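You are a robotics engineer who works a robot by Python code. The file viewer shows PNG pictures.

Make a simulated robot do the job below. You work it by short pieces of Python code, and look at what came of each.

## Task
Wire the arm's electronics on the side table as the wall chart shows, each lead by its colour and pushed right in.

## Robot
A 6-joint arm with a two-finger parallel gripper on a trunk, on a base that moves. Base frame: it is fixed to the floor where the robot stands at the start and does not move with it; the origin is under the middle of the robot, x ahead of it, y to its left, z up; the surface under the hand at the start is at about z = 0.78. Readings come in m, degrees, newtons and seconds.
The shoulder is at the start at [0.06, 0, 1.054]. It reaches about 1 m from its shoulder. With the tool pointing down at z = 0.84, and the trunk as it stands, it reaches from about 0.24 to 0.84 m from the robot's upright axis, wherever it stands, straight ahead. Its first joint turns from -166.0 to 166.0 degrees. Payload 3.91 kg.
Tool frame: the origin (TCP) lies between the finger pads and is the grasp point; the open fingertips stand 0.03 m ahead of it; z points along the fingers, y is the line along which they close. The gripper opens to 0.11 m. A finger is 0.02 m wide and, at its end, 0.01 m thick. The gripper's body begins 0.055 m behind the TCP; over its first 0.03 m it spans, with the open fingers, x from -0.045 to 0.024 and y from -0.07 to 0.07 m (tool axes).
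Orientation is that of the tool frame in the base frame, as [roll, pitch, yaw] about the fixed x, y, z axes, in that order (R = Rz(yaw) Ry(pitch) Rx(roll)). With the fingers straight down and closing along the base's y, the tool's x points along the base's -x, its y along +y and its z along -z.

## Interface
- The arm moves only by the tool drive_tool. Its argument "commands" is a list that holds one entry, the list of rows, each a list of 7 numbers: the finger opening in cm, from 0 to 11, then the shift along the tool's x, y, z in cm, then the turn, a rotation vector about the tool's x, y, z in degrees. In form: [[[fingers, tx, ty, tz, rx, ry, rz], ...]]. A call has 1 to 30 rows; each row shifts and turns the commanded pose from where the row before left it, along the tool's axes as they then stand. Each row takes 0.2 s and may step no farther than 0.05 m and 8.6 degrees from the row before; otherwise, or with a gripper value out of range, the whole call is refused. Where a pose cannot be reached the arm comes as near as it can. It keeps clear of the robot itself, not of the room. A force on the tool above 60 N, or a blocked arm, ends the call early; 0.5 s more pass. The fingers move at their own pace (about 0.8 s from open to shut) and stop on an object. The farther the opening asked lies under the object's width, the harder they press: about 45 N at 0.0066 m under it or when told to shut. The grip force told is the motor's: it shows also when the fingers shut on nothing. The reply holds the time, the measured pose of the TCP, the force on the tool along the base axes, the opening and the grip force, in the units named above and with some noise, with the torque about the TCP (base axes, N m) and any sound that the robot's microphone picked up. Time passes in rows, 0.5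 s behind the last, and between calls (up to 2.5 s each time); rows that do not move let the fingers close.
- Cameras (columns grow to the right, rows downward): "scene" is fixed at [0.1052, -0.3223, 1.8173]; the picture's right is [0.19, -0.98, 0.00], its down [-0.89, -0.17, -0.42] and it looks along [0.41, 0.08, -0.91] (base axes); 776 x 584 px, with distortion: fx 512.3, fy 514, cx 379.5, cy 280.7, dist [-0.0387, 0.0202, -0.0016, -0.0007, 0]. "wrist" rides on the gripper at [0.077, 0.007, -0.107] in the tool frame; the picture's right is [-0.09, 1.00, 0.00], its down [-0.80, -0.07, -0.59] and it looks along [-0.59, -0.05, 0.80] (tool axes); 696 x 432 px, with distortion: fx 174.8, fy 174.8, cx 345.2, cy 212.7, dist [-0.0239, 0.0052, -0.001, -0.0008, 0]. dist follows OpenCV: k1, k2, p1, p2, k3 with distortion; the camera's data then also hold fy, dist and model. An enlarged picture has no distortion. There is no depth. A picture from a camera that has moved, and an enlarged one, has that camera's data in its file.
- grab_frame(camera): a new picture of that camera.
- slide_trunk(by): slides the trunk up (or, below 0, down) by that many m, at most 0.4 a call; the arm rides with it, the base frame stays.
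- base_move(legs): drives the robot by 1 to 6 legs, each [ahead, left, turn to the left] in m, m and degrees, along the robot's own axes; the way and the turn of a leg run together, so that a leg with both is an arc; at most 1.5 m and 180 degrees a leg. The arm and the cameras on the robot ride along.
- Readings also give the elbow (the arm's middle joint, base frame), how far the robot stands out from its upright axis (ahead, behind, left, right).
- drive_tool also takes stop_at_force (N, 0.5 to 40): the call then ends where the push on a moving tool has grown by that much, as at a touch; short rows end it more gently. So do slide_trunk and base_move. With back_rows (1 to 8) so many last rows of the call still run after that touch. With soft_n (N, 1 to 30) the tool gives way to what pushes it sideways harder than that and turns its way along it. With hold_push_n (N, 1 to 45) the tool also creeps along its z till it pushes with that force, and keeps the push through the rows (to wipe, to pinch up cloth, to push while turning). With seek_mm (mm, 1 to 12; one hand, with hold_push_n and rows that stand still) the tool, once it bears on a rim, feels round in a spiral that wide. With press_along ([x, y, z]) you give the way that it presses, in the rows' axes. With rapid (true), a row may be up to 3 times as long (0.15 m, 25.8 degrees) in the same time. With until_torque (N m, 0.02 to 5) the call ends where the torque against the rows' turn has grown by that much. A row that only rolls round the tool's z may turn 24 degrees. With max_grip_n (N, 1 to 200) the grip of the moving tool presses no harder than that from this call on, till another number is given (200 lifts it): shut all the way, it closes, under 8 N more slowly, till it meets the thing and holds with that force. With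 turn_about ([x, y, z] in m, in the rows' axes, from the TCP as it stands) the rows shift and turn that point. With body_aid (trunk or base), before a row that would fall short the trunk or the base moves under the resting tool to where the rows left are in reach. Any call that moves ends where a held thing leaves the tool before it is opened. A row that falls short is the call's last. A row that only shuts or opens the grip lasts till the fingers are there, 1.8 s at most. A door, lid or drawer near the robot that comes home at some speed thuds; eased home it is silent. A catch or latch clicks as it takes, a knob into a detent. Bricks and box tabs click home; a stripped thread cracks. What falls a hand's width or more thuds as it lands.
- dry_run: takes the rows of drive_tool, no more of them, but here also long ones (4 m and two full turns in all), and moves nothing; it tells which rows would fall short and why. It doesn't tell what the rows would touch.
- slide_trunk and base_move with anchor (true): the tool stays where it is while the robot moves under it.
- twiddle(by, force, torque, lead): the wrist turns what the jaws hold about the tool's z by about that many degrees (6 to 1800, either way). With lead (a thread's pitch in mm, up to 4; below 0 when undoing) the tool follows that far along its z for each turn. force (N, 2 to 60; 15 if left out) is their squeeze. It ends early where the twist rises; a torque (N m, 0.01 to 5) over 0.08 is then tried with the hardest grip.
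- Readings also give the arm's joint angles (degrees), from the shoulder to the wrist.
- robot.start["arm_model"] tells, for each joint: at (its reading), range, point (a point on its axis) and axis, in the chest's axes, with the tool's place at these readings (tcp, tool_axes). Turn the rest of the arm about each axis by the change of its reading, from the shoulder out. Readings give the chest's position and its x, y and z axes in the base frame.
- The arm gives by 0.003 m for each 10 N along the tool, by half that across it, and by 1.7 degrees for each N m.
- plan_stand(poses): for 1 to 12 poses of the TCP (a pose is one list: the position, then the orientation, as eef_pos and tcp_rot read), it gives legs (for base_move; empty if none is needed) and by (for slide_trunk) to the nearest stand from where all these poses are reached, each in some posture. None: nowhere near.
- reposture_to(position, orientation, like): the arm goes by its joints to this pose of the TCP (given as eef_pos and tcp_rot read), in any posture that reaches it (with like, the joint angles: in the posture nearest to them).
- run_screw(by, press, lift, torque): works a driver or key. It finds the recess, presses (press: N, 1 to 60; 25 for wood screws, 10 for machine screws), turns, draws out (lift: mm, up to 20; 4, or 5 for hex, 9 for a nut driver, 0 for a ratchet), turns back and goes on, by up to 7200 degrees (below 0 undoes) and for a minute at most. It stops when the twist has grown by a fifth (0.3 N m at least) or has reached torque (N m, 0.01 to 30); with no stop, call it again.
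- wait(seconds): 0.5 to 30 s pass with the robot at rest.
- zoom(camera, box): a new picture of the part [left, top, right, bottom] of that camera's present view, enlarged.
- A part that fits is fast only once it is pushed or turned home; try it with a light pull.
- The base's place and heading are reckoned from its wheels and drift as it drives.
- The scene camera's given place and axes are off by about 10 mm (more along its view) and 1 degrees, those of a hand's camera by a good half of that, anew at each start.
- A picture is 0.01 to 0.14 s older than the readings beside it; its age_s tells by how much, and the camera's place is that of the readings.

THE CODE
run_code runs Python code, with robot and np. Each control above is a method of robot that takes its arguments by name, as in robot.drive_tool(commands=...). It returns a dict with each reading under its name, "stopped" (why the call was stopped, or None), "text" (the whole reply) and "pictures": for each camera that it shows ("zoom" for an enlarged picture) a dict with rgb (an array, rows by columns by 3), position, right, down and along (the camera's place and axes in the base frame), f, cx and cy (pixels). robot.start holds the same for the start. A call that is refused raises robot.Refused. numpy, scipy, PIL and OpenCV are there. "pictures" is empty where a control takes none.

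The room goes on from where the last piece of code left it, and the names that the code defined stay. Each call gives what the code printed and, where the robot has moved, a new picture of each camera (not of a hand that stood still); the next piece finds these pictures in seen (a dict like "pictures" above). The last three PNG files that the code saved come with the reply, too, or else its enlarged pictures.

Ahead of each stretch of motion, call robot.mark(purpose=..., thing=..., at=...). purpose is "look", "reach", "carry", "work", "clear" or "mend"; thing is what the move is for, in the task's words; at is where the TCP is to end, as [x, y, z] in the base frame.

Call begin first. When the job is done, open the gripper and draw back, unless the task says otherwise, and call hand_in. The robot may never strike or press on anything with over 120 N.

Request:
begin()

```text
The code runs in /workdir/runs/start0.
time_s: 0.0
eef_pos: [0.482, 0.1519, 1.1028]
tcp_rot: [-180.0, 0.0, -179.9]
ft_force: [-0.4, 0.6, 0.2]
wrist_torque: [0.01, 0.02, 0.01]
width: 0.1101
gripper_force: 0.0
joint angles: [-28.2, 22.5, 0.0, 86.2, 0.0, 71.4, 28.2]
elbow: [0.1636, 0.0545, 1.4707]
trunk travel left (down, up): [-0.469, 0.071]
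robot x, y, heading: [0.0003, -0.0007, -0.0]
stands out: [0.531, 0.28, 0.28, 0.28]
chest position: [0.0003, 0.0014, 1.0547]
chest axes: [[1.0, 0.0, -0.0007], [0.0, 1.0, -0.0005], [0.0007, 0.0005, 1.0]]
at 0 s; pictures: scene, wrist
```

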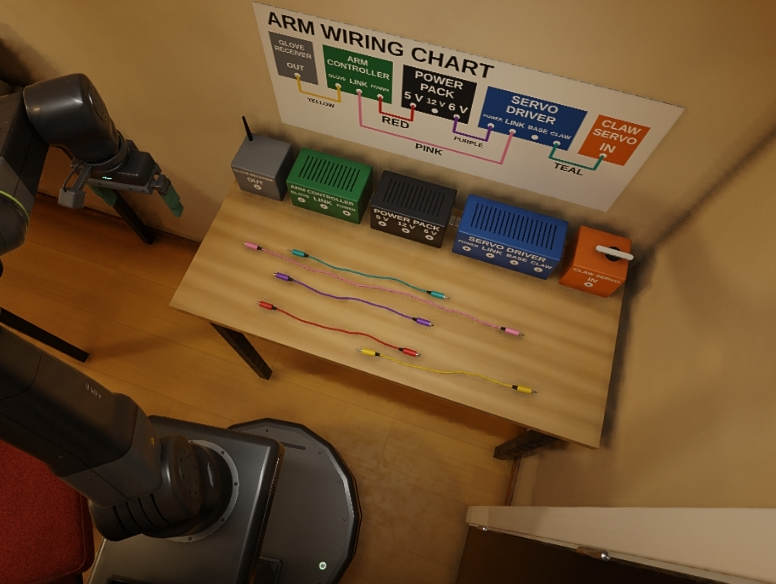

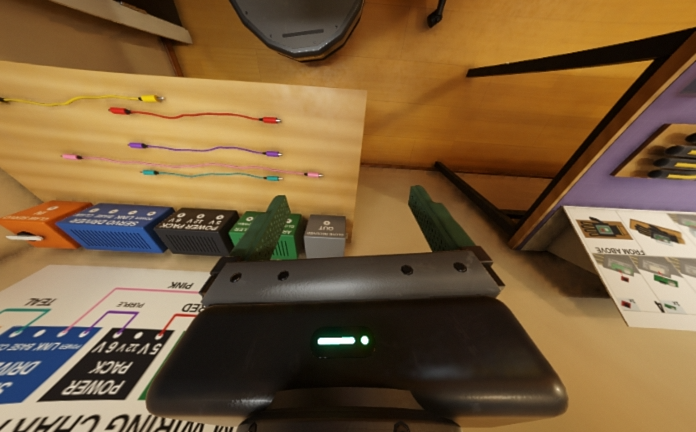

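```python
import json
print(robot.start.keys())
print(robot.start['text'])
print(robot.start['arm_model'])
for k,v in robot.start['pictures'].items():
    print(k,{a:b for a,b in v.items() if a!='rgb'})
from PIL import Image
def zs(cam,box,name):
    r=robot.zoom(camera=cam,box=box)
    p=r['pictures']['zoom']
    Image.fromarray(p['rgb']).save(name)
    return p
z1=zs('scene',[240,0,700,220],'z1.png')
z2=zs('scene',[220,110,460,270],'z2.png')
z3=zs('scene',[420,170,660,320],'z3.png')
print({a:b for a,b in z1.items() if a!='rgb'}, z1['rgb'].shape)
```

```text
dict_keys(['stopped', 'text', 'time_s', 'eef_pos', 'tcp_rot', 'ft_force', 'wrist_torque', 'width', 'gripper_force', 'joint angles', 'elbow', 'trunk travel left (down, up)', 'robot x, y, heading', 'stands out', 'chest position', 'chest axes', 'pictures', 'arm_model'])
time_s: 0.0
eef_pos: [0.482, 0.1519, 1.1028]
tcp_rot: [-180.0, 0.0, -179.9]
ft_force: [-0.4, 0.6, 0.2]
wrist_torque: [0.01, 0.02, 0.01]
width: 0.1101
gripper_force: 0.0
joint angles: [-28.2, 22.5, 0.0, 86.2, 0.0, 71.4, 28.2]
elbow: [0.1636, 0.0545, 1.4707]
trunk travel left (down, up): [-0.469, 0.071]
robot x, y, heading: [0.0003, -0.0007, -0.0]
stands out: [0.531, 0.28, 0.28, 0.28]
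chest position: [0.0003, 0.0014, 1.0547]
chest axes: [[1.0, 0.0, -0.0007], [0.0, 1.0, -0.0005], [0.0007, 0.0005, 1.0]]
{'at': [-28.19, 22.46, 0.0, 86.18, 0.0, 71.36, 28.19], 'range': [[-164.0, 164.0], [-84.0, 118.0], [0.0, 0.0], [2.0, 152.0], [-164.0, 164.0], [-115.0, 115.0], [-172.0, 172.0]], 'point': [[0.0594, -0.0005, -0.1798], [0.0593, -0.0006, 0.0002], [0.1026, 0.0226, 0.1194], [0.163, 0.055, 0.4168], [0.2452, 0.0991, 0.3326], [0.4805, 0.1513, 0.2546], [0.4805, 0.1514, 0.1846]], 'axis': [[0.0007, 0.0005, -1.0], [-0.4725, 0.8813, 0.0001], [0.0, 0.0, 0.0], [-0.4725, 0.8813, 0.0001], [0.8354, 0.4479, -0.3188], [-0.4725, 0.8813, 0.0001], [0.0008, 0.0005, -1.0]], 'slides': [False, False, False, False, False, False, False], 'tcp': [0.4806, 0.1514, 0.0496], 'tool_axes': [[-1.0, -0.0002, -0.0008], [-0.0002, 1.0, 0.0005], [0.0008, 0.0005, -1.0]]}
scene {'position': array([ 0.1052, -0.3223,  1.8173]), 'right': array([ 0.189, -0.982,  0.   ]), 'down': array([-0.8927, -0.1718, -0.4165]), 'along': array([ 0.409 ,  0.0787, -0.9091]), 'f': 512.3, 'cx': 379.5, 'cy': 280.7, 'fy': 514.0, 'dist': array([-0.0387,  0.0202, -0.0016, -0.0007,  0.    ]), 'model': 'radial', 'age_s': 0.104}
wrist {'position': array([0.4043, 0.1588, 1.2093]), 'right': array([ 8.690e-02,  9.962e-01, -3.000e-04]), 'down': array([ 0.8013, -0.0698,  0.5942]), 'along': array([ 0.592 , -0.0519, -0.8043]), 'f': 174.8, 'cx': 345.2, 'cy': 212.7, 'fy': 174.8, 'dist': array([-0.0239,  0.0052, -0.001 , -0.0008,  0.    ]), 'model': 'radial', 'age_s': 0.04}
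{'position': array([ 0.1052, -0.3223,  1.8173]), 'right': array([ 0.189, -0.982,  0.   ]), 'down': array([-0.8927, -0.1718, -0.4165]), 'along': array([ 0.409 ,  0.0787, -0.9091]), 'f': 851.6, 'cx': 233.8, 'cy': 515.6, 'age_s': 0.104} (584, 776, 3)
at 0 s; pictures: z1.png, z2.png, z3.png
```

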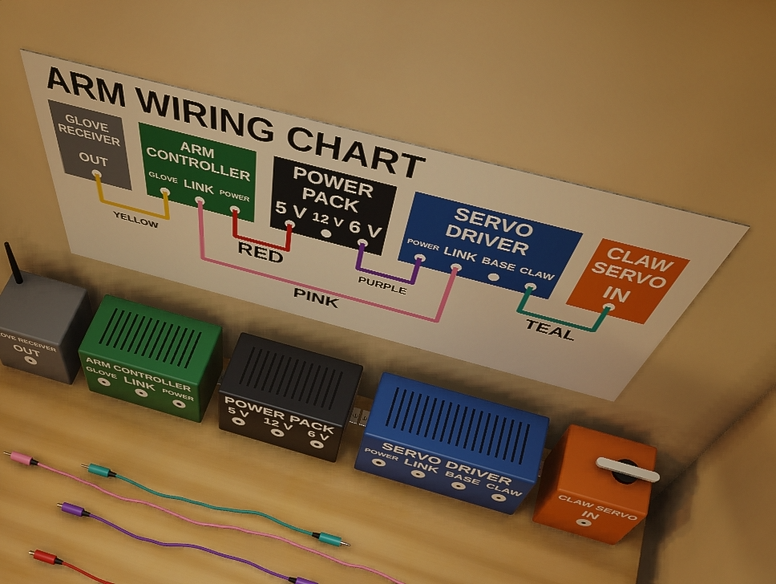

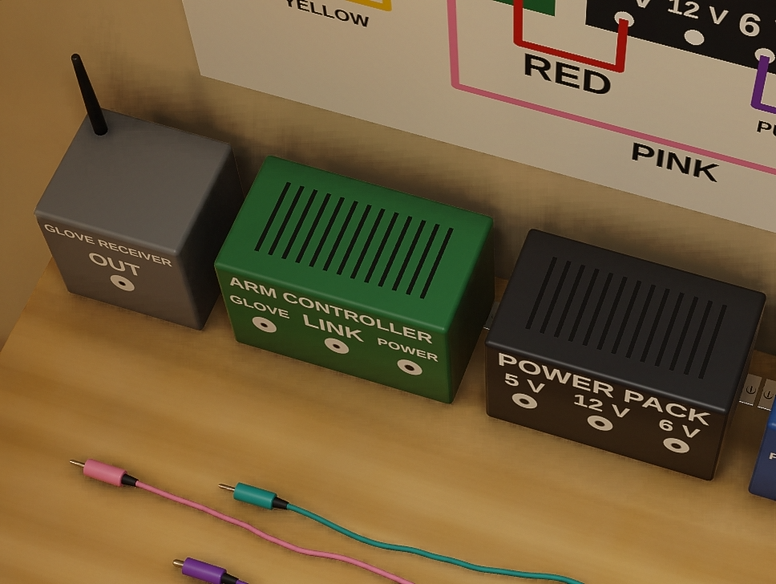

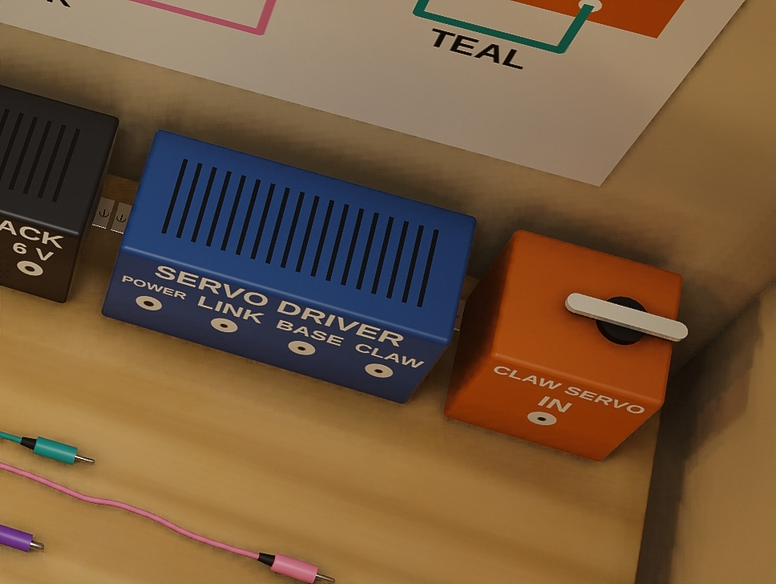

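```python
z4=zs('scene',[230,225,360,322],'z4.png')
z5=zs('scene',[345,275,475,372],'z5.png')
z6=zs('scene',[440,310,570,407],'z6.png')
```

```text
at 0 s; pictures: z4.png, z5.png, z6.png
```

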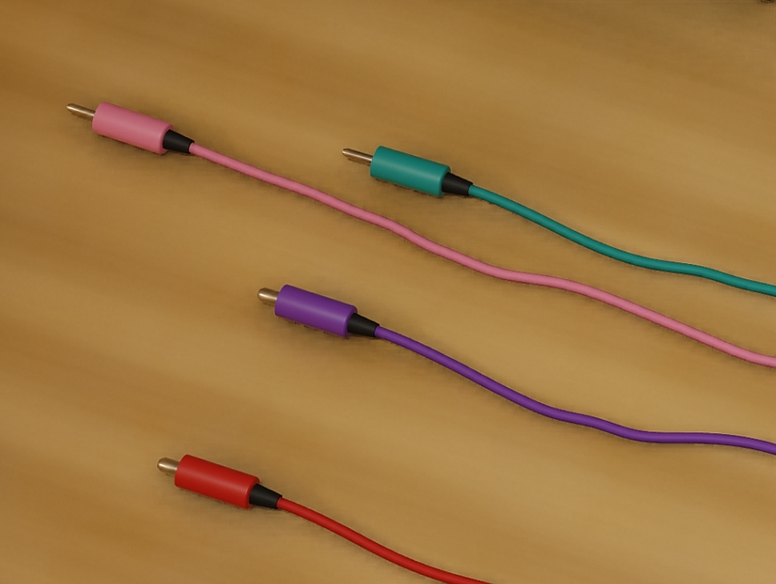

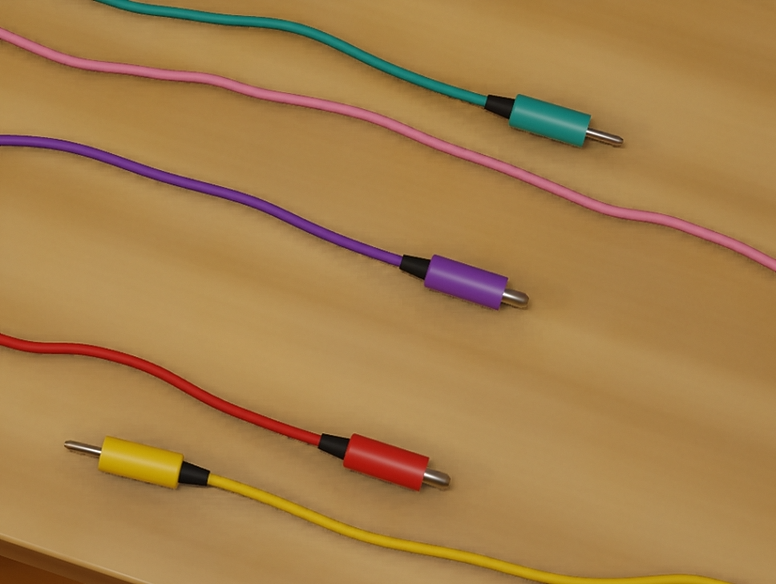

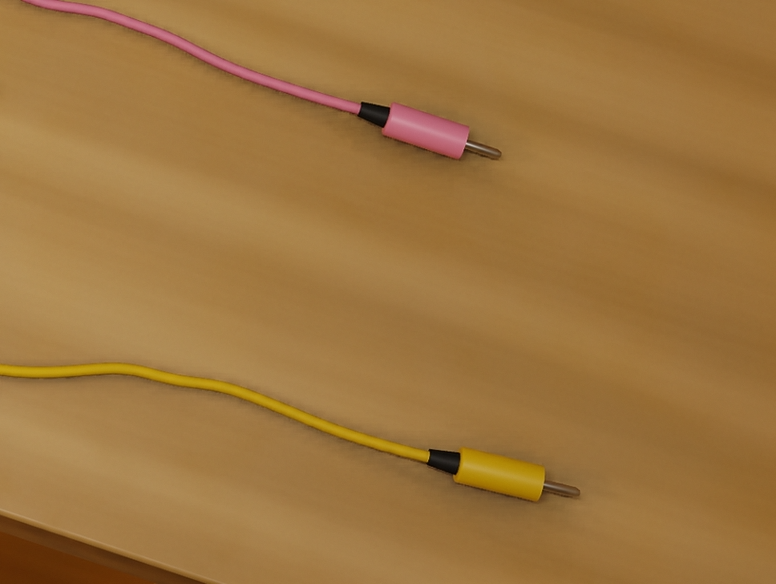

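```python
w1=zs('wrist',[230,90,380,200],'w1.png')
w2=zs('wrist',[150,180,370,280],'w2.png')
w3=zs('wrist',[0,70,200,260],'w3.png')
print({a:b for a,b in w1.items() if a!='rgb'}, w1['rgb'].shape)
```

```text
{'position': array([0.4043, 0.1588, 1.2093]), 'right': array([ 8.690e-02,  9.962e-01, -3.000e-04]), 'down': array([ 0.8013, -0.0698,  0.5942]), 'along': array([ 0.592 , -0.0519, -0.8043]), 'f': 679.2, 'cx': 506.6, 'cy': 483.4, 'age_s': 0.04} (434, 696, 3)
at 0 s; pictures: w1.png, w2.png, w3.png
```

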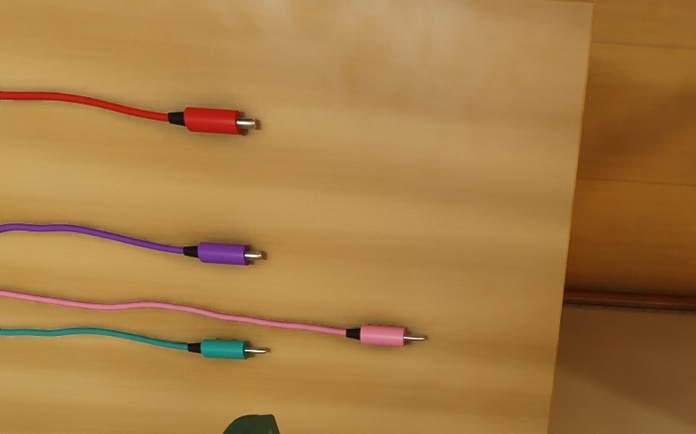

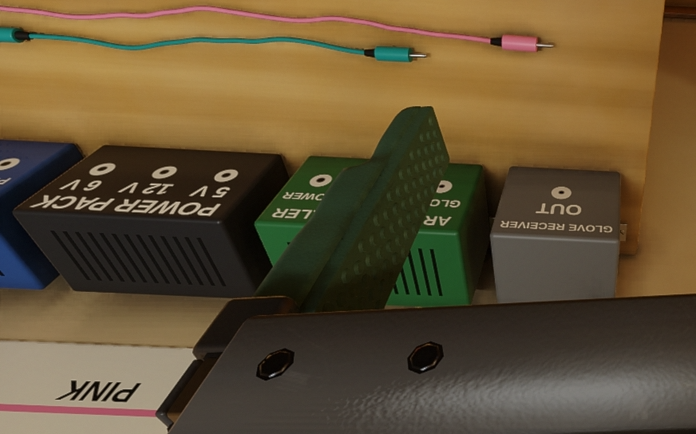

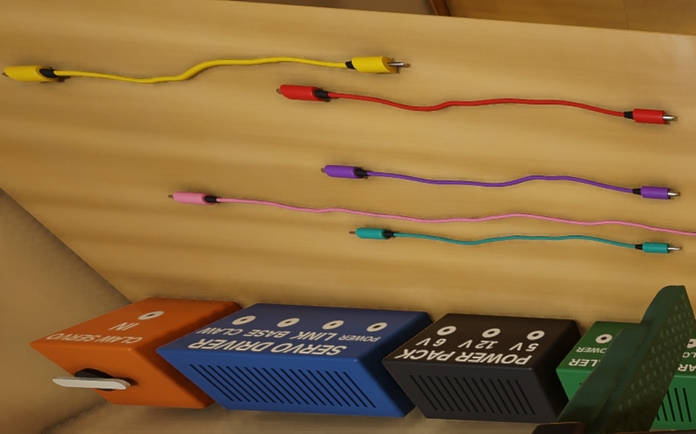

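```python
import cv2
from scipy.spatial.transform import Rotation as Rot
np.set_printoptions(precision=4,suppress=True,linewidth=150)
def ray(p,u,v):
    if 'dist' in p:
        K=np.array([[p['f'],0,p['cx']],[0,p.get('fy',p['f']),p['cy']],[0,0,1.]])
        x,y=cv2.undistortPointsIter(np.array([[[u,v]]],float),K,np.array(p['dist']),None,None,(3,100,1e-9))[0,0]
    else:
        x=(u-p['cx'])/p['f'];y=(v-p['cy'])/p['f']
    d=p['along']+x*p['right']+y*p['down']
    return np.array(p['position']),d/np.linalg.norm(d)
def onz(p,u,v,z):
    o,d=ray(p,u,v);return o+d*(z-o[2])/d[2]
def onx(p,u,v,x):
    o,d=ray(p,u,v);return o+d*(x-o[0])/d[0]
def tri(rs):
    A=np.zeros((3,3));b=np.zeros(3)
    for o,d in rs:
        M=np.eye(3)-np.outer(d,d);A+=M;b+=M@o
    X=np.linalg.solve(A,b)
    return X,[np.linalg.norm(np.cross(X-o,d)) for o,d in rs]
def proj(p,X):
    q=np.array(X)-p['position']
    x=q@p['right']/(q@p['along']);y=q@p['down']/(q@p['along'])
    if 'dist' in p:
        k1,k2,p1,p2,k3=p['dist'];r2=x*x+y*y;s=1+k1*r2+k2*r2*r2+k3*r2**3
        x,y=x*s+2*p1*x*y+p2*(r2+2*x*x),y*s+p1*(r2+2*y*y)+2*p2*x*y
    return np.array([p['cx']+p['f']*x,p['cy']+p.get('fy',p['f'])*y])
for n,a,b in [('pinkL',(z4,131,128),(w1,382,335)),('tealL',(z4,409,171),(w1,224,349)),('purL',(z4,315,310),(w1,222,254)),('redL',(z4,216,481),(w1,212,120)),
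  ('OUT',(z2,122,283),(w2,561,192)),('5V',(z2,524,401),(w2,226,175)),('6V',(z2,676,446),(w2,103,169)),('IN',(z3,542,419),(w3,151,315)),('yelL',(z5,141,462),(w3,371,65)),('yelR',(z6,500,475),(w3,25,74)),('pinkR',(z6,426,131),(w3,189,198))]:
    print(n,*tri([ray(*a),ray(*b)]))
S=robot.start['pictures']['scene'];W=robot.start['pictures']['wrist']
print(tri([ray(S,169,305),ray(W,366,90)]))
for uv in [(169,305),(599,446),(635,258),(236,182)]:
    print(uv,onz(S,*uv,0.78))
```

```text
pinkL [0.5841 0.0628 0.8048] [np.float64(0.00567315075873688), np.float64(0.005673150758736788)]
tealL [ 0.5873 -0.0435  0.8007] [np.float64(0.006390695416482296), np.float64(0.006390695416482128)]
purL [ 0.5255 -0.0237  0.8018] [np.float64(0.0055696189351523455), np.float64(0.005569618935152415)]
redL [ 0.4547 -0.0058  0.8007] [np.float64(0.004959067768262714), np.float64(0.004959067768262477)]
OUT [0.7187 0.081  0.8346] [np.float64(0.006953261441406254), np.float64(0.006953261441406061)]
5V [ 0.6783 -0.2172  0.83  ] [np.float64(0.008038759199631805), np.float64(0.008038759199631726)]
6V [ 0.6639 -0.3255  0.8279] [np.float64(0.0082165047242735), np.float64(0.00821650472427363)]
IN [ 0.615  -0.6754  0.8244] [np.float64(0.01037519462748678), np.float64(0.010375194627486636)]
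yelL [ 0.3958 -0.2409  0.7946] [np.float64(0.0060591912002663974), np.float64(0.006059191200266458)]
yelR [ 0.3768 -0.5631  0.7915] [np.float64(0.008244652355534874), np.float64(0.00824465235553486)]
pinkR [ 0.493  -0.5282  0.7945] [np.float64(0.009010365529054098), np.float64(0.009010365529053856)]
(array([0.4172, 0.1964, 0.8071]), [np.float64(0.0017317651722221347), np.float64(0.00173176517222226)])
(169, 305) [0.427  0.2094 0.78  ]
(599, 446) [ 0.3039 -0.7224  0.78  ]
(635, 258) [ 0.7382 -0.7976  0.78  ]
(236, 182) [0.7656 0.1628 0.78  ]
at 0 s; pictures: none, as the robot has not moved
```

```python
def zoomat(cam,uv,k=6):
    w,h=(776,584) if cam=='scene' else (696,432)
    bw,bh=w/k,h/k
    l=min(max(uv[0]-bw/2,0),w-bw);t=min(max(uv[1]-bh/2,0),h-bh)
    r=robot.zoom(camera=cam,box=[int(l),int(t),int(l+bw),int(t+bh)])
    return r['pictures']['zoom'],r
names=['OUT','GLOVE','ALINK','APOWER','5V','12V','6V','SPOWER','SLINK','BASE','CLAW','IN']
px=[(z2,122,283),(z2,264,325),(z2,336,346),(z2,409,367),(z2,524,401),(z2,599,423),(z2,676,446),(z3,148,303),(z3,224,325),(z3,301,348),(z3,378,371),(z3,542,419)]
sock0={n:onz(*a,0.825) for n,a in zip(names,px)}
SZ={}
tiles=[]
for n in names:
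    p,r=zoomat('scene',proj(S,sock0[n]));SZ[n]=p
    u,v=proj(p,sock0[n]);u=int(u);v=int(v)
    tiles.append(cv2.resize(p['rgb'][v-50:v+50,u-50:u+50],None,fx=2.5,fy=2.5,interpolation=cv2.INTER_CUBIC))
    print(n,sock0[n],p['f'])
print(r.keys(),r['text'])
Image.fromarray(np.vstack([np.hstack(tiles[i:i+4]) for i in (0,4,8)])).save('t.png')
f1=zs('wrist',[190,170,330,280],'f1.png')
f2=zs('wrist',[380,165,520,275],'f2.png')
```

```text
OUT [0.7327 0.0882 0.825 ] 3034.6
GLOVE [ 0.7172 -0.0216  0.825 ] 3068.6
ALINK [ 0.7098 -0.0762  0.825 ] 3050.2
APOWER [ 0.7025 -0.1308  0.825 ] 3052.5
5V [ 0.6906 -0.2156  0.825 ] 3058.2
12V [ 0.683  -0.2699  0.825 ] 3050.4
6V [ 0.6751 -0.3251  0.825 ] 3072.6
SPOWER [ 0.6639 -0.409   0.825 ] 3050.2
SLINK [ 0.6568 -0.462   0.825 ] 3044.9
BASE [ 0.6491 -0.5152  0.825 ] 3042.3
CLAW [ 0.6415 -0.5676  0.825 ] 3042.5
IN [ 0.6264 -0.677   0.825 ] 2997.5
dict_keys(['stopped', 'text', '5.85 times; it has an f, cx and cy of its own', 'pictures']) 5.85 times; it has an f, cx and cy of its own
at 0 s; pictures: t.png, f1.png, f2.png
```

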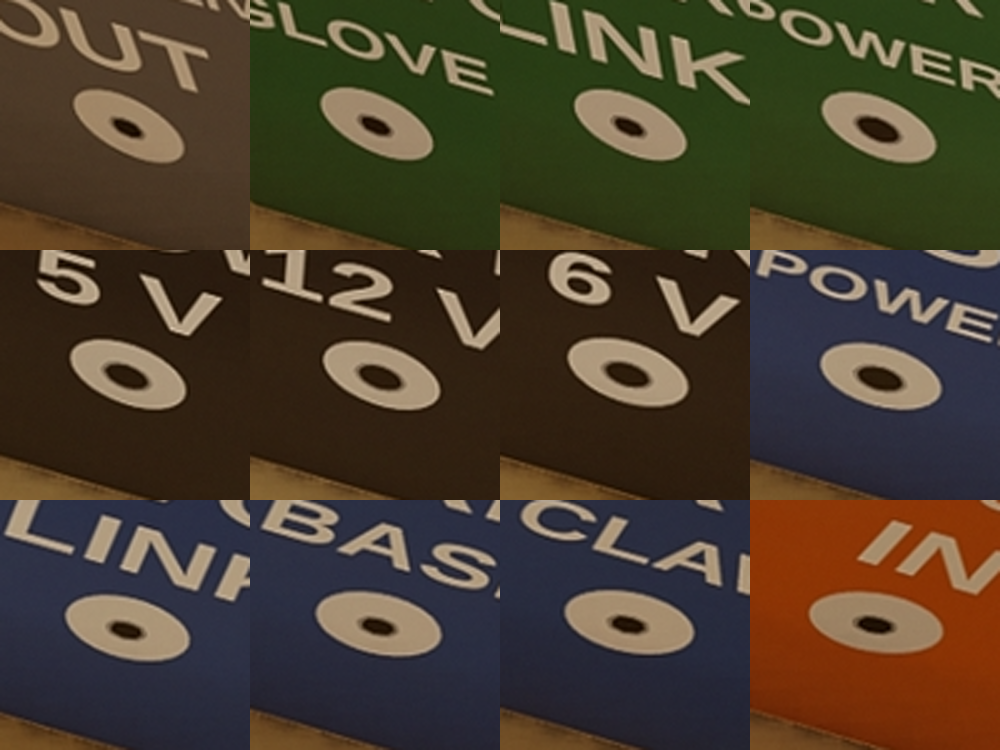

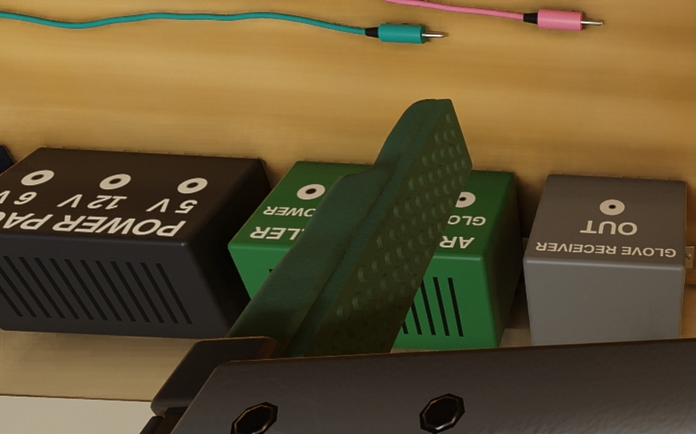

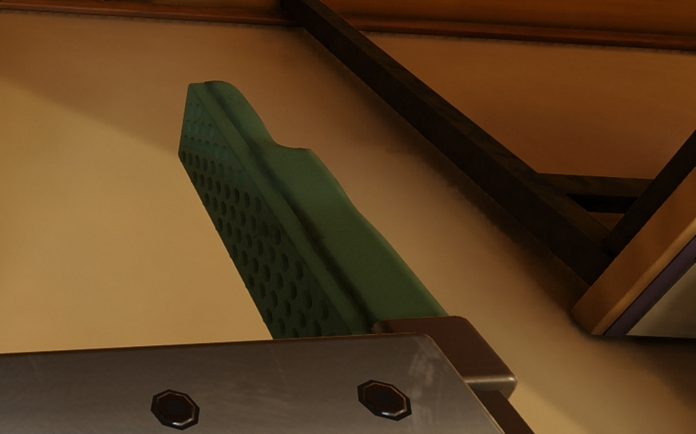

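```python
def RT(r):
    return Rot.from_euler('xyz',r['tcp_rot'],degrees=True).as_matrix(),np.array(r['eef_pos'],float)
R0,P0=RT(robot.start)
for p,s,obs in [(f1,-1,[(451,99),(472,166)]),(f2,1,[(189,83),(179,154)])]:
    for x,o in zip((0.01,-0.01),obs):
        oo,d=ray(p,*o); oo=R0.T@(oo-P0); d=R0.T@d
        print(proj(p,P0+R0@np.array([x,s*0.055,0.03])),o, oo+d*(0.03-oo[2])/d[2])
print(R0.T@(W['position']-P0),R0.T@W['right'],R0.T@W['down'],R0.T@W['along'])
from scipy import ndimage as ndi
def ring(p,uv,rad=40,dbg=False):
    # centre of white ring nearest uv
    im=p['rgb'].astype(float); g=im.min(axis=2)
    u,v=int(uv[0]),int(uv[1]);H,Wd=g.shape
    x0,y0=max(u-rad,0),max(v-rad,0)
    c=g[y0:v+rad,x0:u+rad]
    if c.size==0 or min(c.shape)<8: return None
    c=cv2.resize(c,None,fx=4,fy=4,interpolation=cv2.INTER_CUBIC);c=cv2.GaussianBlur(c,(0,0),2)
    lo=np.percentile(c,25);hi=np.percentile(c,98.5)
    m=(c>(lo+hi)/2).astype(np.uint8)
    cs,h=cv2.findContours(m,cv2.RETR_CCOMP,cv2.CHAIN_APPROX_NONE)
    best=None
    for i,k in enumerate(cs):
        if h[0][i][3]!=-1 or h[0][i][2]==-1 or len(k)<60: continue
        e=cv2.fitEllipse(k);A=cv2.contourArea(k)
        a=np.radians(e[2]);q=(k[:,0,:]-e[0])@np.array([[np.cos(a),-np.sin(a)],[np.sin(a),np.cos(a)]])/(np.array(e[1])/2)
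        err=np.std(np.linalg.norm(q,axis=1))
        hole=cv2.contourArea(cs[h[0][i][2]])
        if err>0.035 or hole>0.3*A: continue
        cc=(np.array(e[0])+0.5)/4-0.5+[x0,y0]
        dd=np.linalg.norm(cc-uv)
        if best is None or dd<best[0]: best=(dd,cc,np.array(e[1])/4,err,(k[:,0,:]+0.5)/4-0.5+[x0,y0])
    return best
SOBS={}
for n in names:
    b=ring(SZ[n],proj(SZ[n],sock0[n]))
    SOBS[n]=b
    print(n,b[:4],onz(SZ[n],*b[1],0.825))
```

```text
[436.7166  68.0501] (451, 99) [ 0.0018 -0.0541  0.03  ]
[461.7399 141.1142] (472, 166) [-0.0176 -0.0546  0.03  ]
[181.458   48.5785] (189, 83) [0.0013 0.0578 0.03  ]
[170.6493 126.7589] (179, 154) [-0.018   0.0579  0.03  ]
[ 0.0777  0.007  -0.1065] [-0.0886  0.996   0.0003] [-0.8012 -0.0712 -0.5942] [-0.5919 -0.0529  0.8043]
OUT (np.float64(0.9462121821312994), array([392.0493, 294.8997]), array([20.2241, 48.0465]), np.float64(0.0056943676470408355)) [0.7332 0.0882 0.825 ]
GLOVE (np.float64(1.5033518004347495), array([394.3063, 294.0073]), array([21.4211, 48.1348]), np.float64(0.005617907333828896)) [ 0.7179 -0.0215  0.825 ]
ALINK (np.float64(1.3277385722194426), array([390.6889, 294.4195]), array([21.7414, 47.7749]), np.float64(0.005695095668047211)) [ 0.7103 -0.0764  0.825 ]
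APOWER (np.float64(0.6894923160774719), array([391.0744, 295.4044]), array([22.2231, 48.1725]), np.float64(0.0057833179052065135)) [ 0.7027 -0.131   0.825 ]
5V (np.float64(1.0264638178791516), array([391.8002, 295.237 ]), array([22.7608, 48.1484]), np.float64(0.00538332927365296)) [ 0.6909 -0.2158  0.825 ]
12V (np.float64(1.7053818983057087), array([391.1974, 294.7039]), array([23.02 , 48.308]), np.float64(0.006039981057180037)) [ 0.6834 -0.2705  0.825 ]
6V (np.float64(1.9597864263450397), array([391.7597, 291.3796]), array([23.4278, 49.4214]), np.float64(0.00583908005603404)) [ 0.6759 -0.3249  0.825 ]
SPOWER (np.float64(1.3574870930686151), array([392.8839, 293.9772]), array([23.6433, 49.5035]), np.float64(0.005372493482186362)) [ 0.6642 -0.4094  0.825 ]
SLINK (np.float64(0.36832029817284767), array([389.533 , 293.6735]), array([23.7837, 50.5227]), np.float64(0.005718893166930684)) [ 0.6569 -0.462   0.825 ]
BASE (np.float64(1.1526056640852842), array([390.0069, 294.0307]), array([23.6587, 50.8555]), np.float64(0.00597941697147546)) [ 0.6496 -0.5154  0.825 ]
CLAW (np.float64(1.956520496335543), array([389.3034, 291.3735]), array([23.6376, 52.3303]), np.float64(0.005708025835291929)) [ 0.6423 -0.5679  0.825 ]
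IN (np.float64(1.912971616591042), array([387.9709, 290.5117]), array([23.003, 53.636]), np.float64(0.005760502127375836)) [ 0.6271 -0.6768  0.825 ]
at 0 s; pictures: none, as the robot has not moved
```

```python
from scipy.optimize import least_squares
ppx={'pinkL':(z4,(131,128),(68,106)),'tealL':(z4,(409,171),(343,152)),'purpleL':(z4,(315,310),(259,294)),'redL':(z4,(216,481),(158,464)),
 'tealR':(z5,(550,121),(622,142)),'purpleR':(z5,(466,282),(528,301)),'redR':(z5,(386,462),(450,482)),'yellowL':(z5,(141,462),(65,445)),
 'pinkR':(z6,(426,131),(501,155)),'yellowR':(z6,(500,475),(579,493))}
plug0={}
PZ={}
for n,(p,c,t) in ppx.items():
    C=onz(p,*c,0.79);T=onz(p,*t,0.79)
    plug0[n]=(C,np.degrees(np.arctan2(*(T-C)[[1,0]])))
    q,_=zoomat('scene',proj(S,C));PZ[n]=q
    u,v=proj(q,C).astype(int)
    hsv=cv2.cvtColor(q['rgb'],cv2.COLOR_RGB2HSV)
    print(n,C,round(plug0[n][1],1),round(np.linalg.norm(T-C),4),np.median(hsv[v-8:v+8,u-15:u+15].reshape(-1,3),axis=0),np.median(hsv.reshape(-1,3),axis=0))
WZ0=[]
for uv in [(300,160),(270,130),(130,120),(135,160),(70,150),(20,100),(320,220),(255,220),(200,218),(130,215),(60,215)]:
    WZ0.append(zoomat('wrist',uv)[0])
Image.fromarray(np.vstack([np.hstack([WZ0[i]['rgb'],WZ0[i+1]['rgb']]) for i in (0,2,8)])).save('t.png')
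Image.fromarray(np.vstack([np.hstack([PZ[n]['rgb'][200:380,260:520] for n in list(PZ)[i:i+5]]) for i in (0,5)])).save('t2.png')
```

```text
pinkL [0.5975 0.0689 0.79  ] 80.1 0.0269 [176. 109. 190.] [ 17. 167. 153.]
tealL [ 0.5996 -0.0402  0.79  ] 83.3 0.027 [ 85. 161. 128.] [ 18. 160. 160.]
purpleL [ 0.5364 -0.0207  0.79  ] 83.8 0.0224 [143. 130. 132.] [ 18. 157. 164.]
redL [ 0.4634 -0.0037  0.79  ] 83.9 0.0227 [  2. 202. 172.] [ 17. 158. 164.]
tealR [ 0.558  -0.3637  0.79  ] -96.9 0.0272 [ 86. 158. 136.] [ 18. 148. 166.]
purpleR [ 0.4903 -0.3431  0.79  ] -97.3 0.023 [141. 127. 144.] [ 18. 143. 171.]
redR [ 0.4193 -0.326   0.79  ] -97.1 0.0232 [  2. 188. 179.] [ 18. 141. 171.]
yellowL [ 0.4032 -0.2422  0.79  ] 87.9 0.0273 [ 24.  198.5 201. ] [ 18. 143. 171.]
pinkR [ 0.5044 -0.531   0.79  ] -98.4 0.0273 [175. 101. 193.] [ 17. 155. 160.]
yellowR [ 0.3855 -0.566   0.79  ] -92.3 0.0268 [ 23. 211. 183.] [ 17. 159. 152.]
at 0 s; pictures: t.png, t2.png
```

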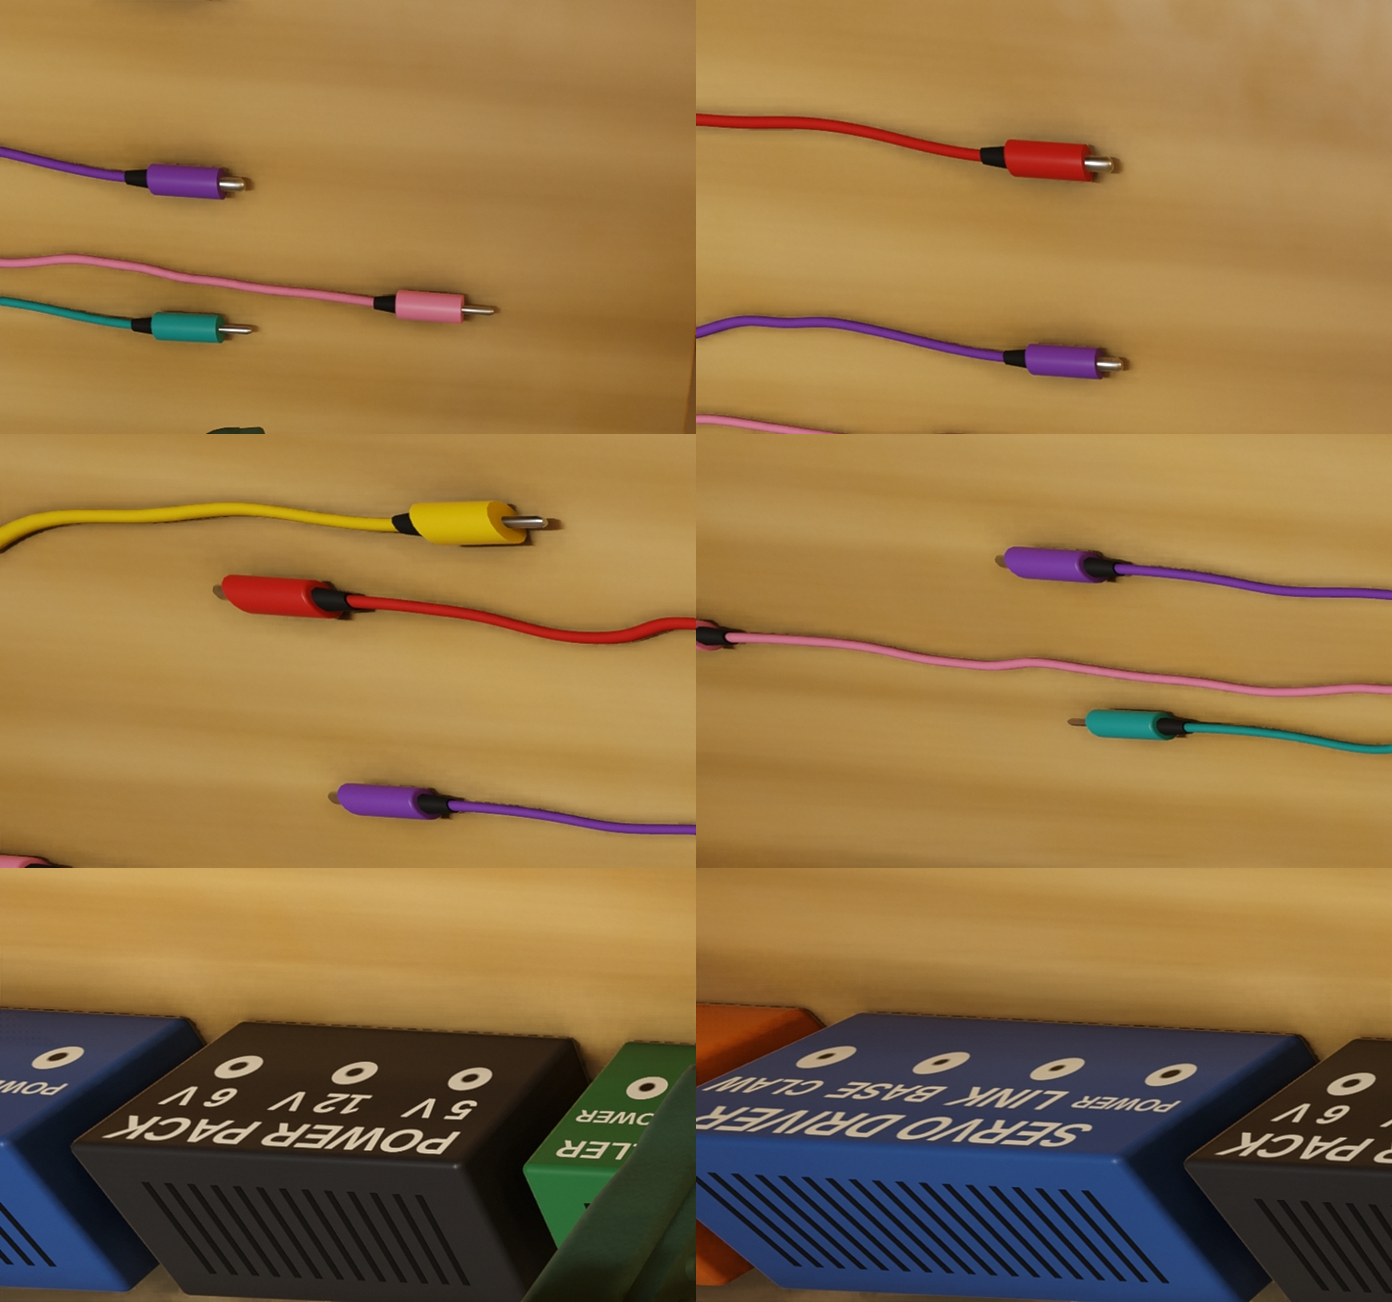

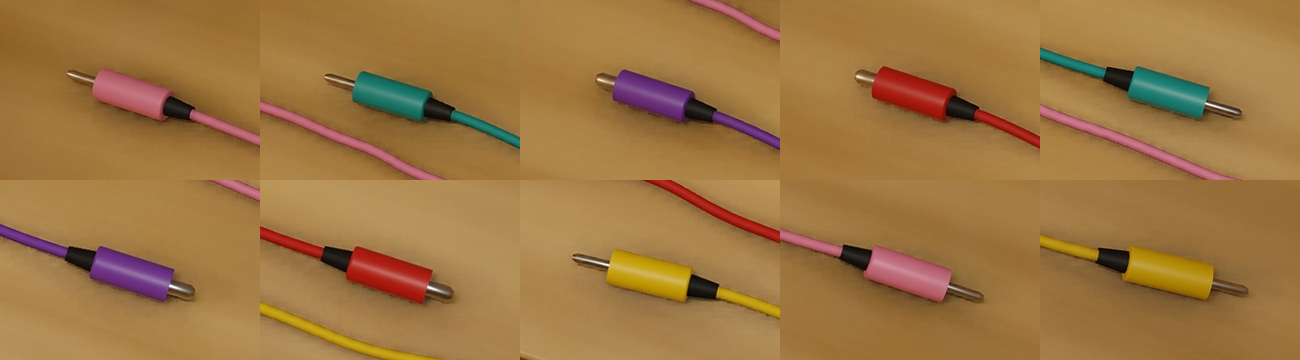

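```python
def cmask(rgb,col):
    hsv=cv2.cvtColor(cv2.GaussianBlur(rgb,(0,0),0.7),cv2.COLOR_RGB2HSV).astype(int);h,s,v=hsv[...,0],hsv[...,1],hsv[...,2]
    if col=='pink': m=((h>=163)|(h<=4))&(s>50)&(s<165)&(v>80)
    if col=='red': m=((h>=172)|(h<=7))&(s>150)&(v>55)
    if col=='teal': m=(h>55)&(h<105)&(s>60)&(v>40)
    if col=='purple': m=(h>125)&(h<165)&(s>70)&(v>45)
    if col=='yellow': m=(h>=21)&(h<35)&(s>172)&(v>80)
    return m.astype(np.uint8)
def colof(n): return n[:-1]
def hull(p,n,X,op=None):
    uv=proj(p,X);H,Wd=p['rgb'].shape[:2]
    if not(0<uv[0]<Wd and 0<uv[1]<H): return None
    sc=p['f']/((X-p['position'])@p['along'])
    m=cmask(p['rgb'],colof(n))
    k=max(3,int(0.0012*sc)|1)
    m=cv2.morphologyEx(m,cv2.MORPH_CLOSE,np.ones((3,3),np.uint8));m=ndi.binary_fill_holes(m).astype(np.uint8)
    m=cv2.morphologyEx(m,cv2.MORPH_OPEN,cv2.getStructuringElement(cv2.MORPH_ELLIPSE,(k,k)))
    lab,nn=ndi.label(m);best=None
    dt=ndi.distance_transform_edt(m)
    for i in range(1,nn+1):
        ys,xs=np.nonzero(lab==i)
        if dt[ys,xs].max()<0.0035*sc: continue
        d=np.hypot(xs.mean()-uv[0],ys.mean()-uv[1])
        if d<0.05*sc and (best is None or d<best[0]): best=(d,xs,ys)
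    if best is None: return None
    _,xs,ys=best
    if xs.min()<2 or ys.min()<2 or xs.max()>Wd-3 or ys.max()>H-3: return None
    return cv2.convexHull(np.c_[xs,ys].astype(np.int32))[:,0,:].astype(float)
def projN(p,X):
    q=X-p['position'];a=q@p['along']
    return np.c_[p['cx']+p['f']*(q@p['right'])/a,p['cy']+p['f']*(q@p['down'])/a]
TH=np.linspace(0,2*np.pi,60,endpoint=False)
DIRS=np.c_[np.cos(TH),np.sin(TH)]
def axis(yaw,pit=0):
    y,t=np.radians([yaw,pit]);return np.array([np.cos(y)*np.cos(t),np.sin(y)*np.cos(t),np.sin(t)])
def circ(C,a,r):
    e1=np.cross(a,[0.01,0.02,1]);e1/=np.linalg.norm(e1);e2=np.cross(a,e1)
    return C+r*(np.outer(np.cos(TH),e1)+np.outer(np.sin(TH),e2))
PR,PL=0.0065,0.027
def cyl(C,a,r=None,L=None):
    r=r or PR;L=L or PL
    return np.vstack([circ(C+a*L/2,a,r),circ(C-a*(L/2-0.001),a,r),circ(C-a*L/2,a,r-0.001)])
def supres(p,h,pts):
    return (projN(p,pts)@DIRS.T).max(0)-((h@DIRS.T).max(0)+0.4)
PH={}
for n in PZ:
    h=hull(PZ[n],n,plug0[n][0]);PH[n]=h
    if h is None: print(n,'none');continue
    f=lambda x:supres(PZ[n],h,cyl(np.r_[x[:2],0.79],axis(x[2]),x[3],x[4]))
    s=least_squares(f,np.r_[plug0[n][0][:2],plug0[n][1],0.0065,0.027],x_scale=[.001,.001,1,.001,.001])
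    print(n,s.x,np.std(s.fun))
```

```text
pinkL [ 0.5979  0.0682 80.9931  0.006   0.0278] 0.5562705558329989
tealL [ 0.5996 -0.0405 82.5769  0.0059  0.0276] 0.4735852381917391
purpleL [ 0.5364 -0.021  81.857   0.0059  0.0274] 0.5438768954911194
redL [ 0.4634 -0.0041 81.8546  0.0061  0.0278] 0.49075366656063163
tealR [  0.5584  -0.3629 -96.8477   0.0058   0.0279] 0.448916958577084
purpleR [  0.4904  -0.3427 -97.9161   0.0057   0.0279] 0.38913012660483676
redR [  0.4194  -0.3255 -97.4954   0.0059   0.028 ] 0.39451527917170776
yellowL none
pinkR [  0.5046  -0.5304 -98.9154   0.0059   0.0279] 0.4808077931936939
yellowR [  0.3863  -0.5654 -93.1979   0.0056   0.0275] 0.5772722324230544
at 0 s; pictures: none, as the robot has not moved
```

```python
PR,PL=0.006,0.028
for i in range(3):
    r=robot.grab_frame(camera='wrist');p=r['pictures']['wrist'];print(p['position'],p['right'],p['along'],list(r.keys()))
print(r['text'])
def Rtool(yaw,tilt=0):
    # yaw: direction in which the plug (tool -x) points
    return Rot.from_euler('z',yaw,degrees=True).as_matrix()@Rot.from_euler('y',-tilt,degrees=True).as_matrix()@np.diag([-1,1,-1.])
def pose(P,R): return list(map(float,P))+list(map(float,Rot.from_matrix(R).as_euler('xyz',degrees=True)))
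ps=[pose(sock0[n]+[-0.02,0,0.025],Rtool(-8)) for n in('OUT','IN')]+[pose(plug0[n][0]+[0,0,0.025],Rtool(plug0[n][1])) for n in plug0]
print(robot.plan_stand(poses=ps))
for uv in [(270,378),(495,458),(515,460),(508,505),(470,525),(88,358),(153,243)]:
    print(uv,onz(S,*uv,0))
# box heights
def onplane(p,u,v,X0,nrm):
    o,d=ray(p,u,v);return o+d*((X0-o)@nrm)/(d@nrm)
nr=axis(-7.9)
for a in [(z2,216,264),(z2,236,341),(z2,449,333),(z2,451,402),(z3,493,355),(z3,445,415),(z3,664,403),(z3,601,461)]:
    print(onplane(*a,sock0['5V'],nr))
```

```text
[0.4043 0.1588 1.2093] [ 0.0869  0.9962 -0.0003] [ 0.592  -0.0519 -0.8043] ['stopped', 'text', 'taken', 'pictures']
[0.4043 0.1588 1.2093] [ 0.0869  0.9962 -0.0003] [ 0.592  -0.0519 -0.8043] ['stopped', 'text', 'taken', 'pictures']
[0.4043 0.1588 1.2093] [ 0.0869  0.9962 -0.0003] [ 0.592  -0.0519 -0.8043] ['stopped', 'text', 'taken', 'pictures']
taken
{'stopped': None, 'text': 'legs: [[0.075, -0.15, 0.0]]\nby: 0.0', 'legs': [[0.075, -0.15, 0.0]], 'by': 0.0, 'pictures': {}}
(270, 378) [0.4708 0.1495 0.    ]
(495, 458) [ 0.3491 -0.6745  0.    ]
(515, 460) [ 0.3551 -0.742   0.    ]
(508, 505) [ 0.2098 -0.7317  0.    ]
(470, 525) [ 0.1274 -0.6162  0.    ]
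(88, 358) [0.4118 0.8307 0.    ]
(153, 243) [0.9131 0.77   0.    ]
[0.7211 0.0044 0.8863]
[0.7213 0.0056 0.7903]
[ 0.6979 -0.1628  0.8843]
[ 0.6982 -0.1608  0.7939]
[ 0.6339 -0.6237  0.8857]
[ 0.634  -0.623   0.7924]
[ 0.6193 -0.7295  0.8874]
[ 0.6194 -0.7286  0.7925]
at 0 s; pictures: scene, wrist
```

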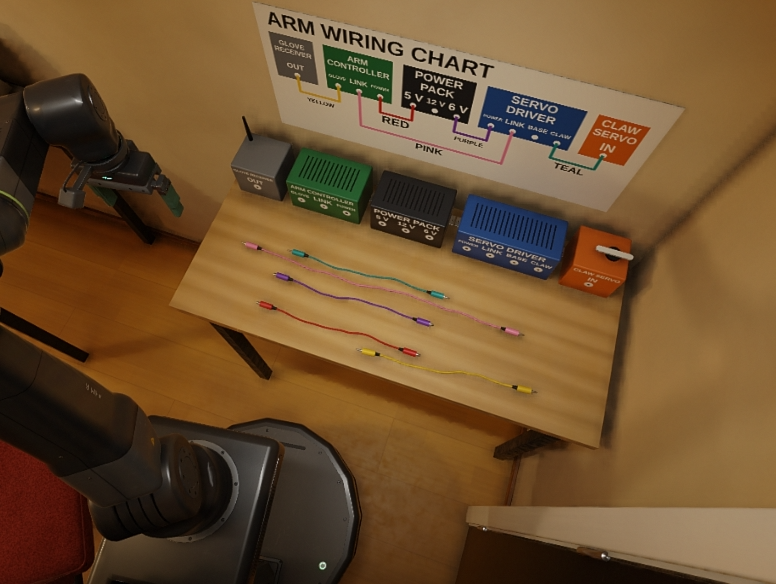

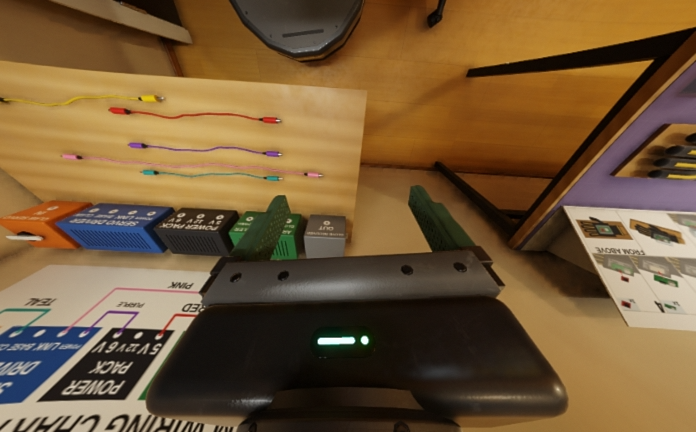

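```python
def cmask(rgb,col):
    b=cv2.GaussianBlur(rgb,(0,0),0.7)
    hsv=cv2.cvtColor(b,cv2.COLOR_RGB2HSV).astype(int);h,s,v=hsv[...,0],hsv[...,1],hsv[...,2]
    if col=='pink': m=((h>=163)|(h<=4))&(s>50)&(s<165)&(v>80)
    if col=='red': m=((h>=172)|(h<=7))&(s>150)&(v>55)
    if col=='teal': m=(h>72)&(h<105)&(s>60)&(v>40)
    if col=='purple': m=(h>125)&(h<165)&(s>70)&(v>45)
    if col=='yellow':
        hf=cv2.cvtColor(b.astype(np.float32)/255,cv2.COLOR_RGB2HSV)[...,0]/2
        m=((hf-20.5)*20+(s-190)>10)&(hf>20)&(hf<35)&(v>70)&(s>120)
    return m.astype(np.uint8)
for n in PZ:
    h=hull(PZ[n],n,plug0[n][0]);PH[n]=h
    f=lambda x:supres(PZ[n],h,cyl(np.r_[x[:2],0.79],axis(x[2]),x[3],x[4]))
    s=least_squares(f,np.r_[plug0[n][0][:2],plug0[n][1],0.0065,0.027],x_scale=[.001,.001,1,.001,.001])
    print(n,s.x,np.std(s.fun))
def strip(p): return {k:v for k,v in p.items() if k!='rgb'}
def ctr(p,X):
    uv=proj(p,X);H,Wd=p['rgb'].shape[:2]
    return min(uv[0],Wd-uv[0],uv[1],H-uv[1])
off=np.array([-0.012,0,0.0])
V0={'rings':{},'plugs':{},'grp':0}
tiles=[]
for n in plug0:
    X=plug0[n][0]+off
    p=max(WZ0,key=lambda p:ctr(p,X));h=hull(p,n,X)
    if h is None: print(n,'none');continue
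    f=lambda x:supres(p,h,cyl(np.r_[x[:2],0.79],axis(x[2]),x[3],x[4]))
    s=least_squares(f,np.r_[X[:2],plug0[n][1],0.0065,0.027],x_scale=[.001,.001,1,.001,.001])
    print(n,s.x,np.std(s.fun));V0['plugs'][n]=(strip(p),h)
for n in names:
    X=sock0[n]+[-0.02,0,0]
    p=max(WZ0,key=lambda p:ctr(p,X));b=ring(p,proj(p,X),60)
    if b is None: print(n,'none');continue
    print(n,b[0],onz(p,*b[1],0.825)-sock0[n]);V0['rings'][n]=(strip(p),b[4])
```

```text
pinkL [ 0.5979  0.0682 80.9931  0.006   0.0278] 0.5562705558329989
tealL [ 0.5998 -0.0404 82.5747  0.0058  0.027 ] 0.4569504723980516
purpleL [ 0.5364 -0.021  81.857   0.0059  0.0274] 0.5438768954911194
redL [ 0.4634 -0.0041 81.8546  0.0061  0.0278] 0.49075366656063163
tealR [  0.5584  -0.363  -97.4766   0.0056   0.0278] 0.3905348548131424
purpleR [  0.4904  -0.3427 -97.9161   0.0057   0.0279] 0.38913012660483676
redR [  0.4194  -0.3255 -97.4954   0.0059   0.028 ] 0.39451527917170776
yellowL [ 0.4034 -0.2422 86.5343  0.0059  0.0277] 0.36254601015231835
pinkR [  0.5046  -0.5304 -98.9154   0.0059   0.0279] 0.4808077931936939
yellowR [  0.3863  -0.5654 -93.0571   0.0058   0.0275] 0.5442795372846042
pinkL [ 0.5845  0.0603 80.7627  0.0057  0.0278] 0.25777399484802316
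tealL [ 0.5849 -0.0479 82.1063  0.0055  0.0266] 0.475743433215939
purpleL [ 0.5228 -0.0272 80.9456  0.0058  0.0264] 0.5090230189961406
redL [ 0.4516 -0.0077 81.4996  0.0057  0.0286] 0.26542268611985276
tealR [  0.5402  -0.3631 -98.4933   0.0058   0.0245] 0.843382792707763
purpleR [  0.4739  -0.341  -98.9046   0.006    0.0246] 0.9557760322094289
redR [  0.4049  -0.3211 -98.3789   0.0059   0.0275] 0.8946659070957318
yellowL [ 0.3896 -0.2425 87.4545  0.0062  0.0216] 1.3766697763192608
pinkR [  0.4855  -0.5235 -99.3022   0.0062   0.0245] 1.1444767322032983
yellowR none
OUT 21.96128743668149 [-0.0144 -0.0101  0.    ]
GLOVE none
ALINK none
APOWER 11.079203360787746 [-0.0173 -0.0059  0.    ]
5V 6.016403035785507 [-0.0182 -0.0035  0.    ]
12V 3.7527012228345833 [-0.0189 -0.0022  0.    ]
6V 1.5877131666791156 [-0.0191 -0.0001  0.    ]
SPOWER 3.263365038906148 [-0.0206  0.002   0.    ]
SLINK 6.471397630684229 [-0.0214  0.0042  0.    ]
BASE 8.758182773687485 [-0.0217  0.0057  0.    ]
CLAW 11.744698159372659 [-0.0219  0.0075 -0.    ]
IN 18.333132454694955 [-0.023   0.0122  0.    ]
at 0 s; pictures: none, as the robot has not moved
```

```python
robot.mark(purpose='reach',thing='teal lead',at=[0.545,-0.363,0.815])
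r=robot.base_move(legs=[[0.04,-0.20,0]])
print(r['text']);last=r
print({k:strip(v) for k,v in r['pictures'].items()})
```

```text
time_s: 1.7
eef_pos: [0.5216, -0.049, 1.102]
tcp_rot: [-179.9, -0.1, -179.8]
ft_force: [-0.2, 0.1, 0.1]
wrist_torque: [0.0, -0.01, -0.02]
width: 0.1101
gripper_force: 0.0
joint angles: [-28.2, 22.5, 0.0, 86.2, 0.0, 71.4, 28.2]
elbow: [0.201, -0.1461, 1.4681]
trunk travel left (down, up): [-0.469, 0.071]
robot x, y, heading: [0.0413, -0.2031, 0.1]
stands out: [0.53, 0.28, 0.28, 0.28]
chest position: [0.04, -0.202, 1.0536]
chest axes: [[1.0, 0.002, -0.0006], [-0.002, 1.0, -0.0012], [0.0006, 0.0012, 1.0]]
{}
at 2 s; pictures: scene, wrist
```

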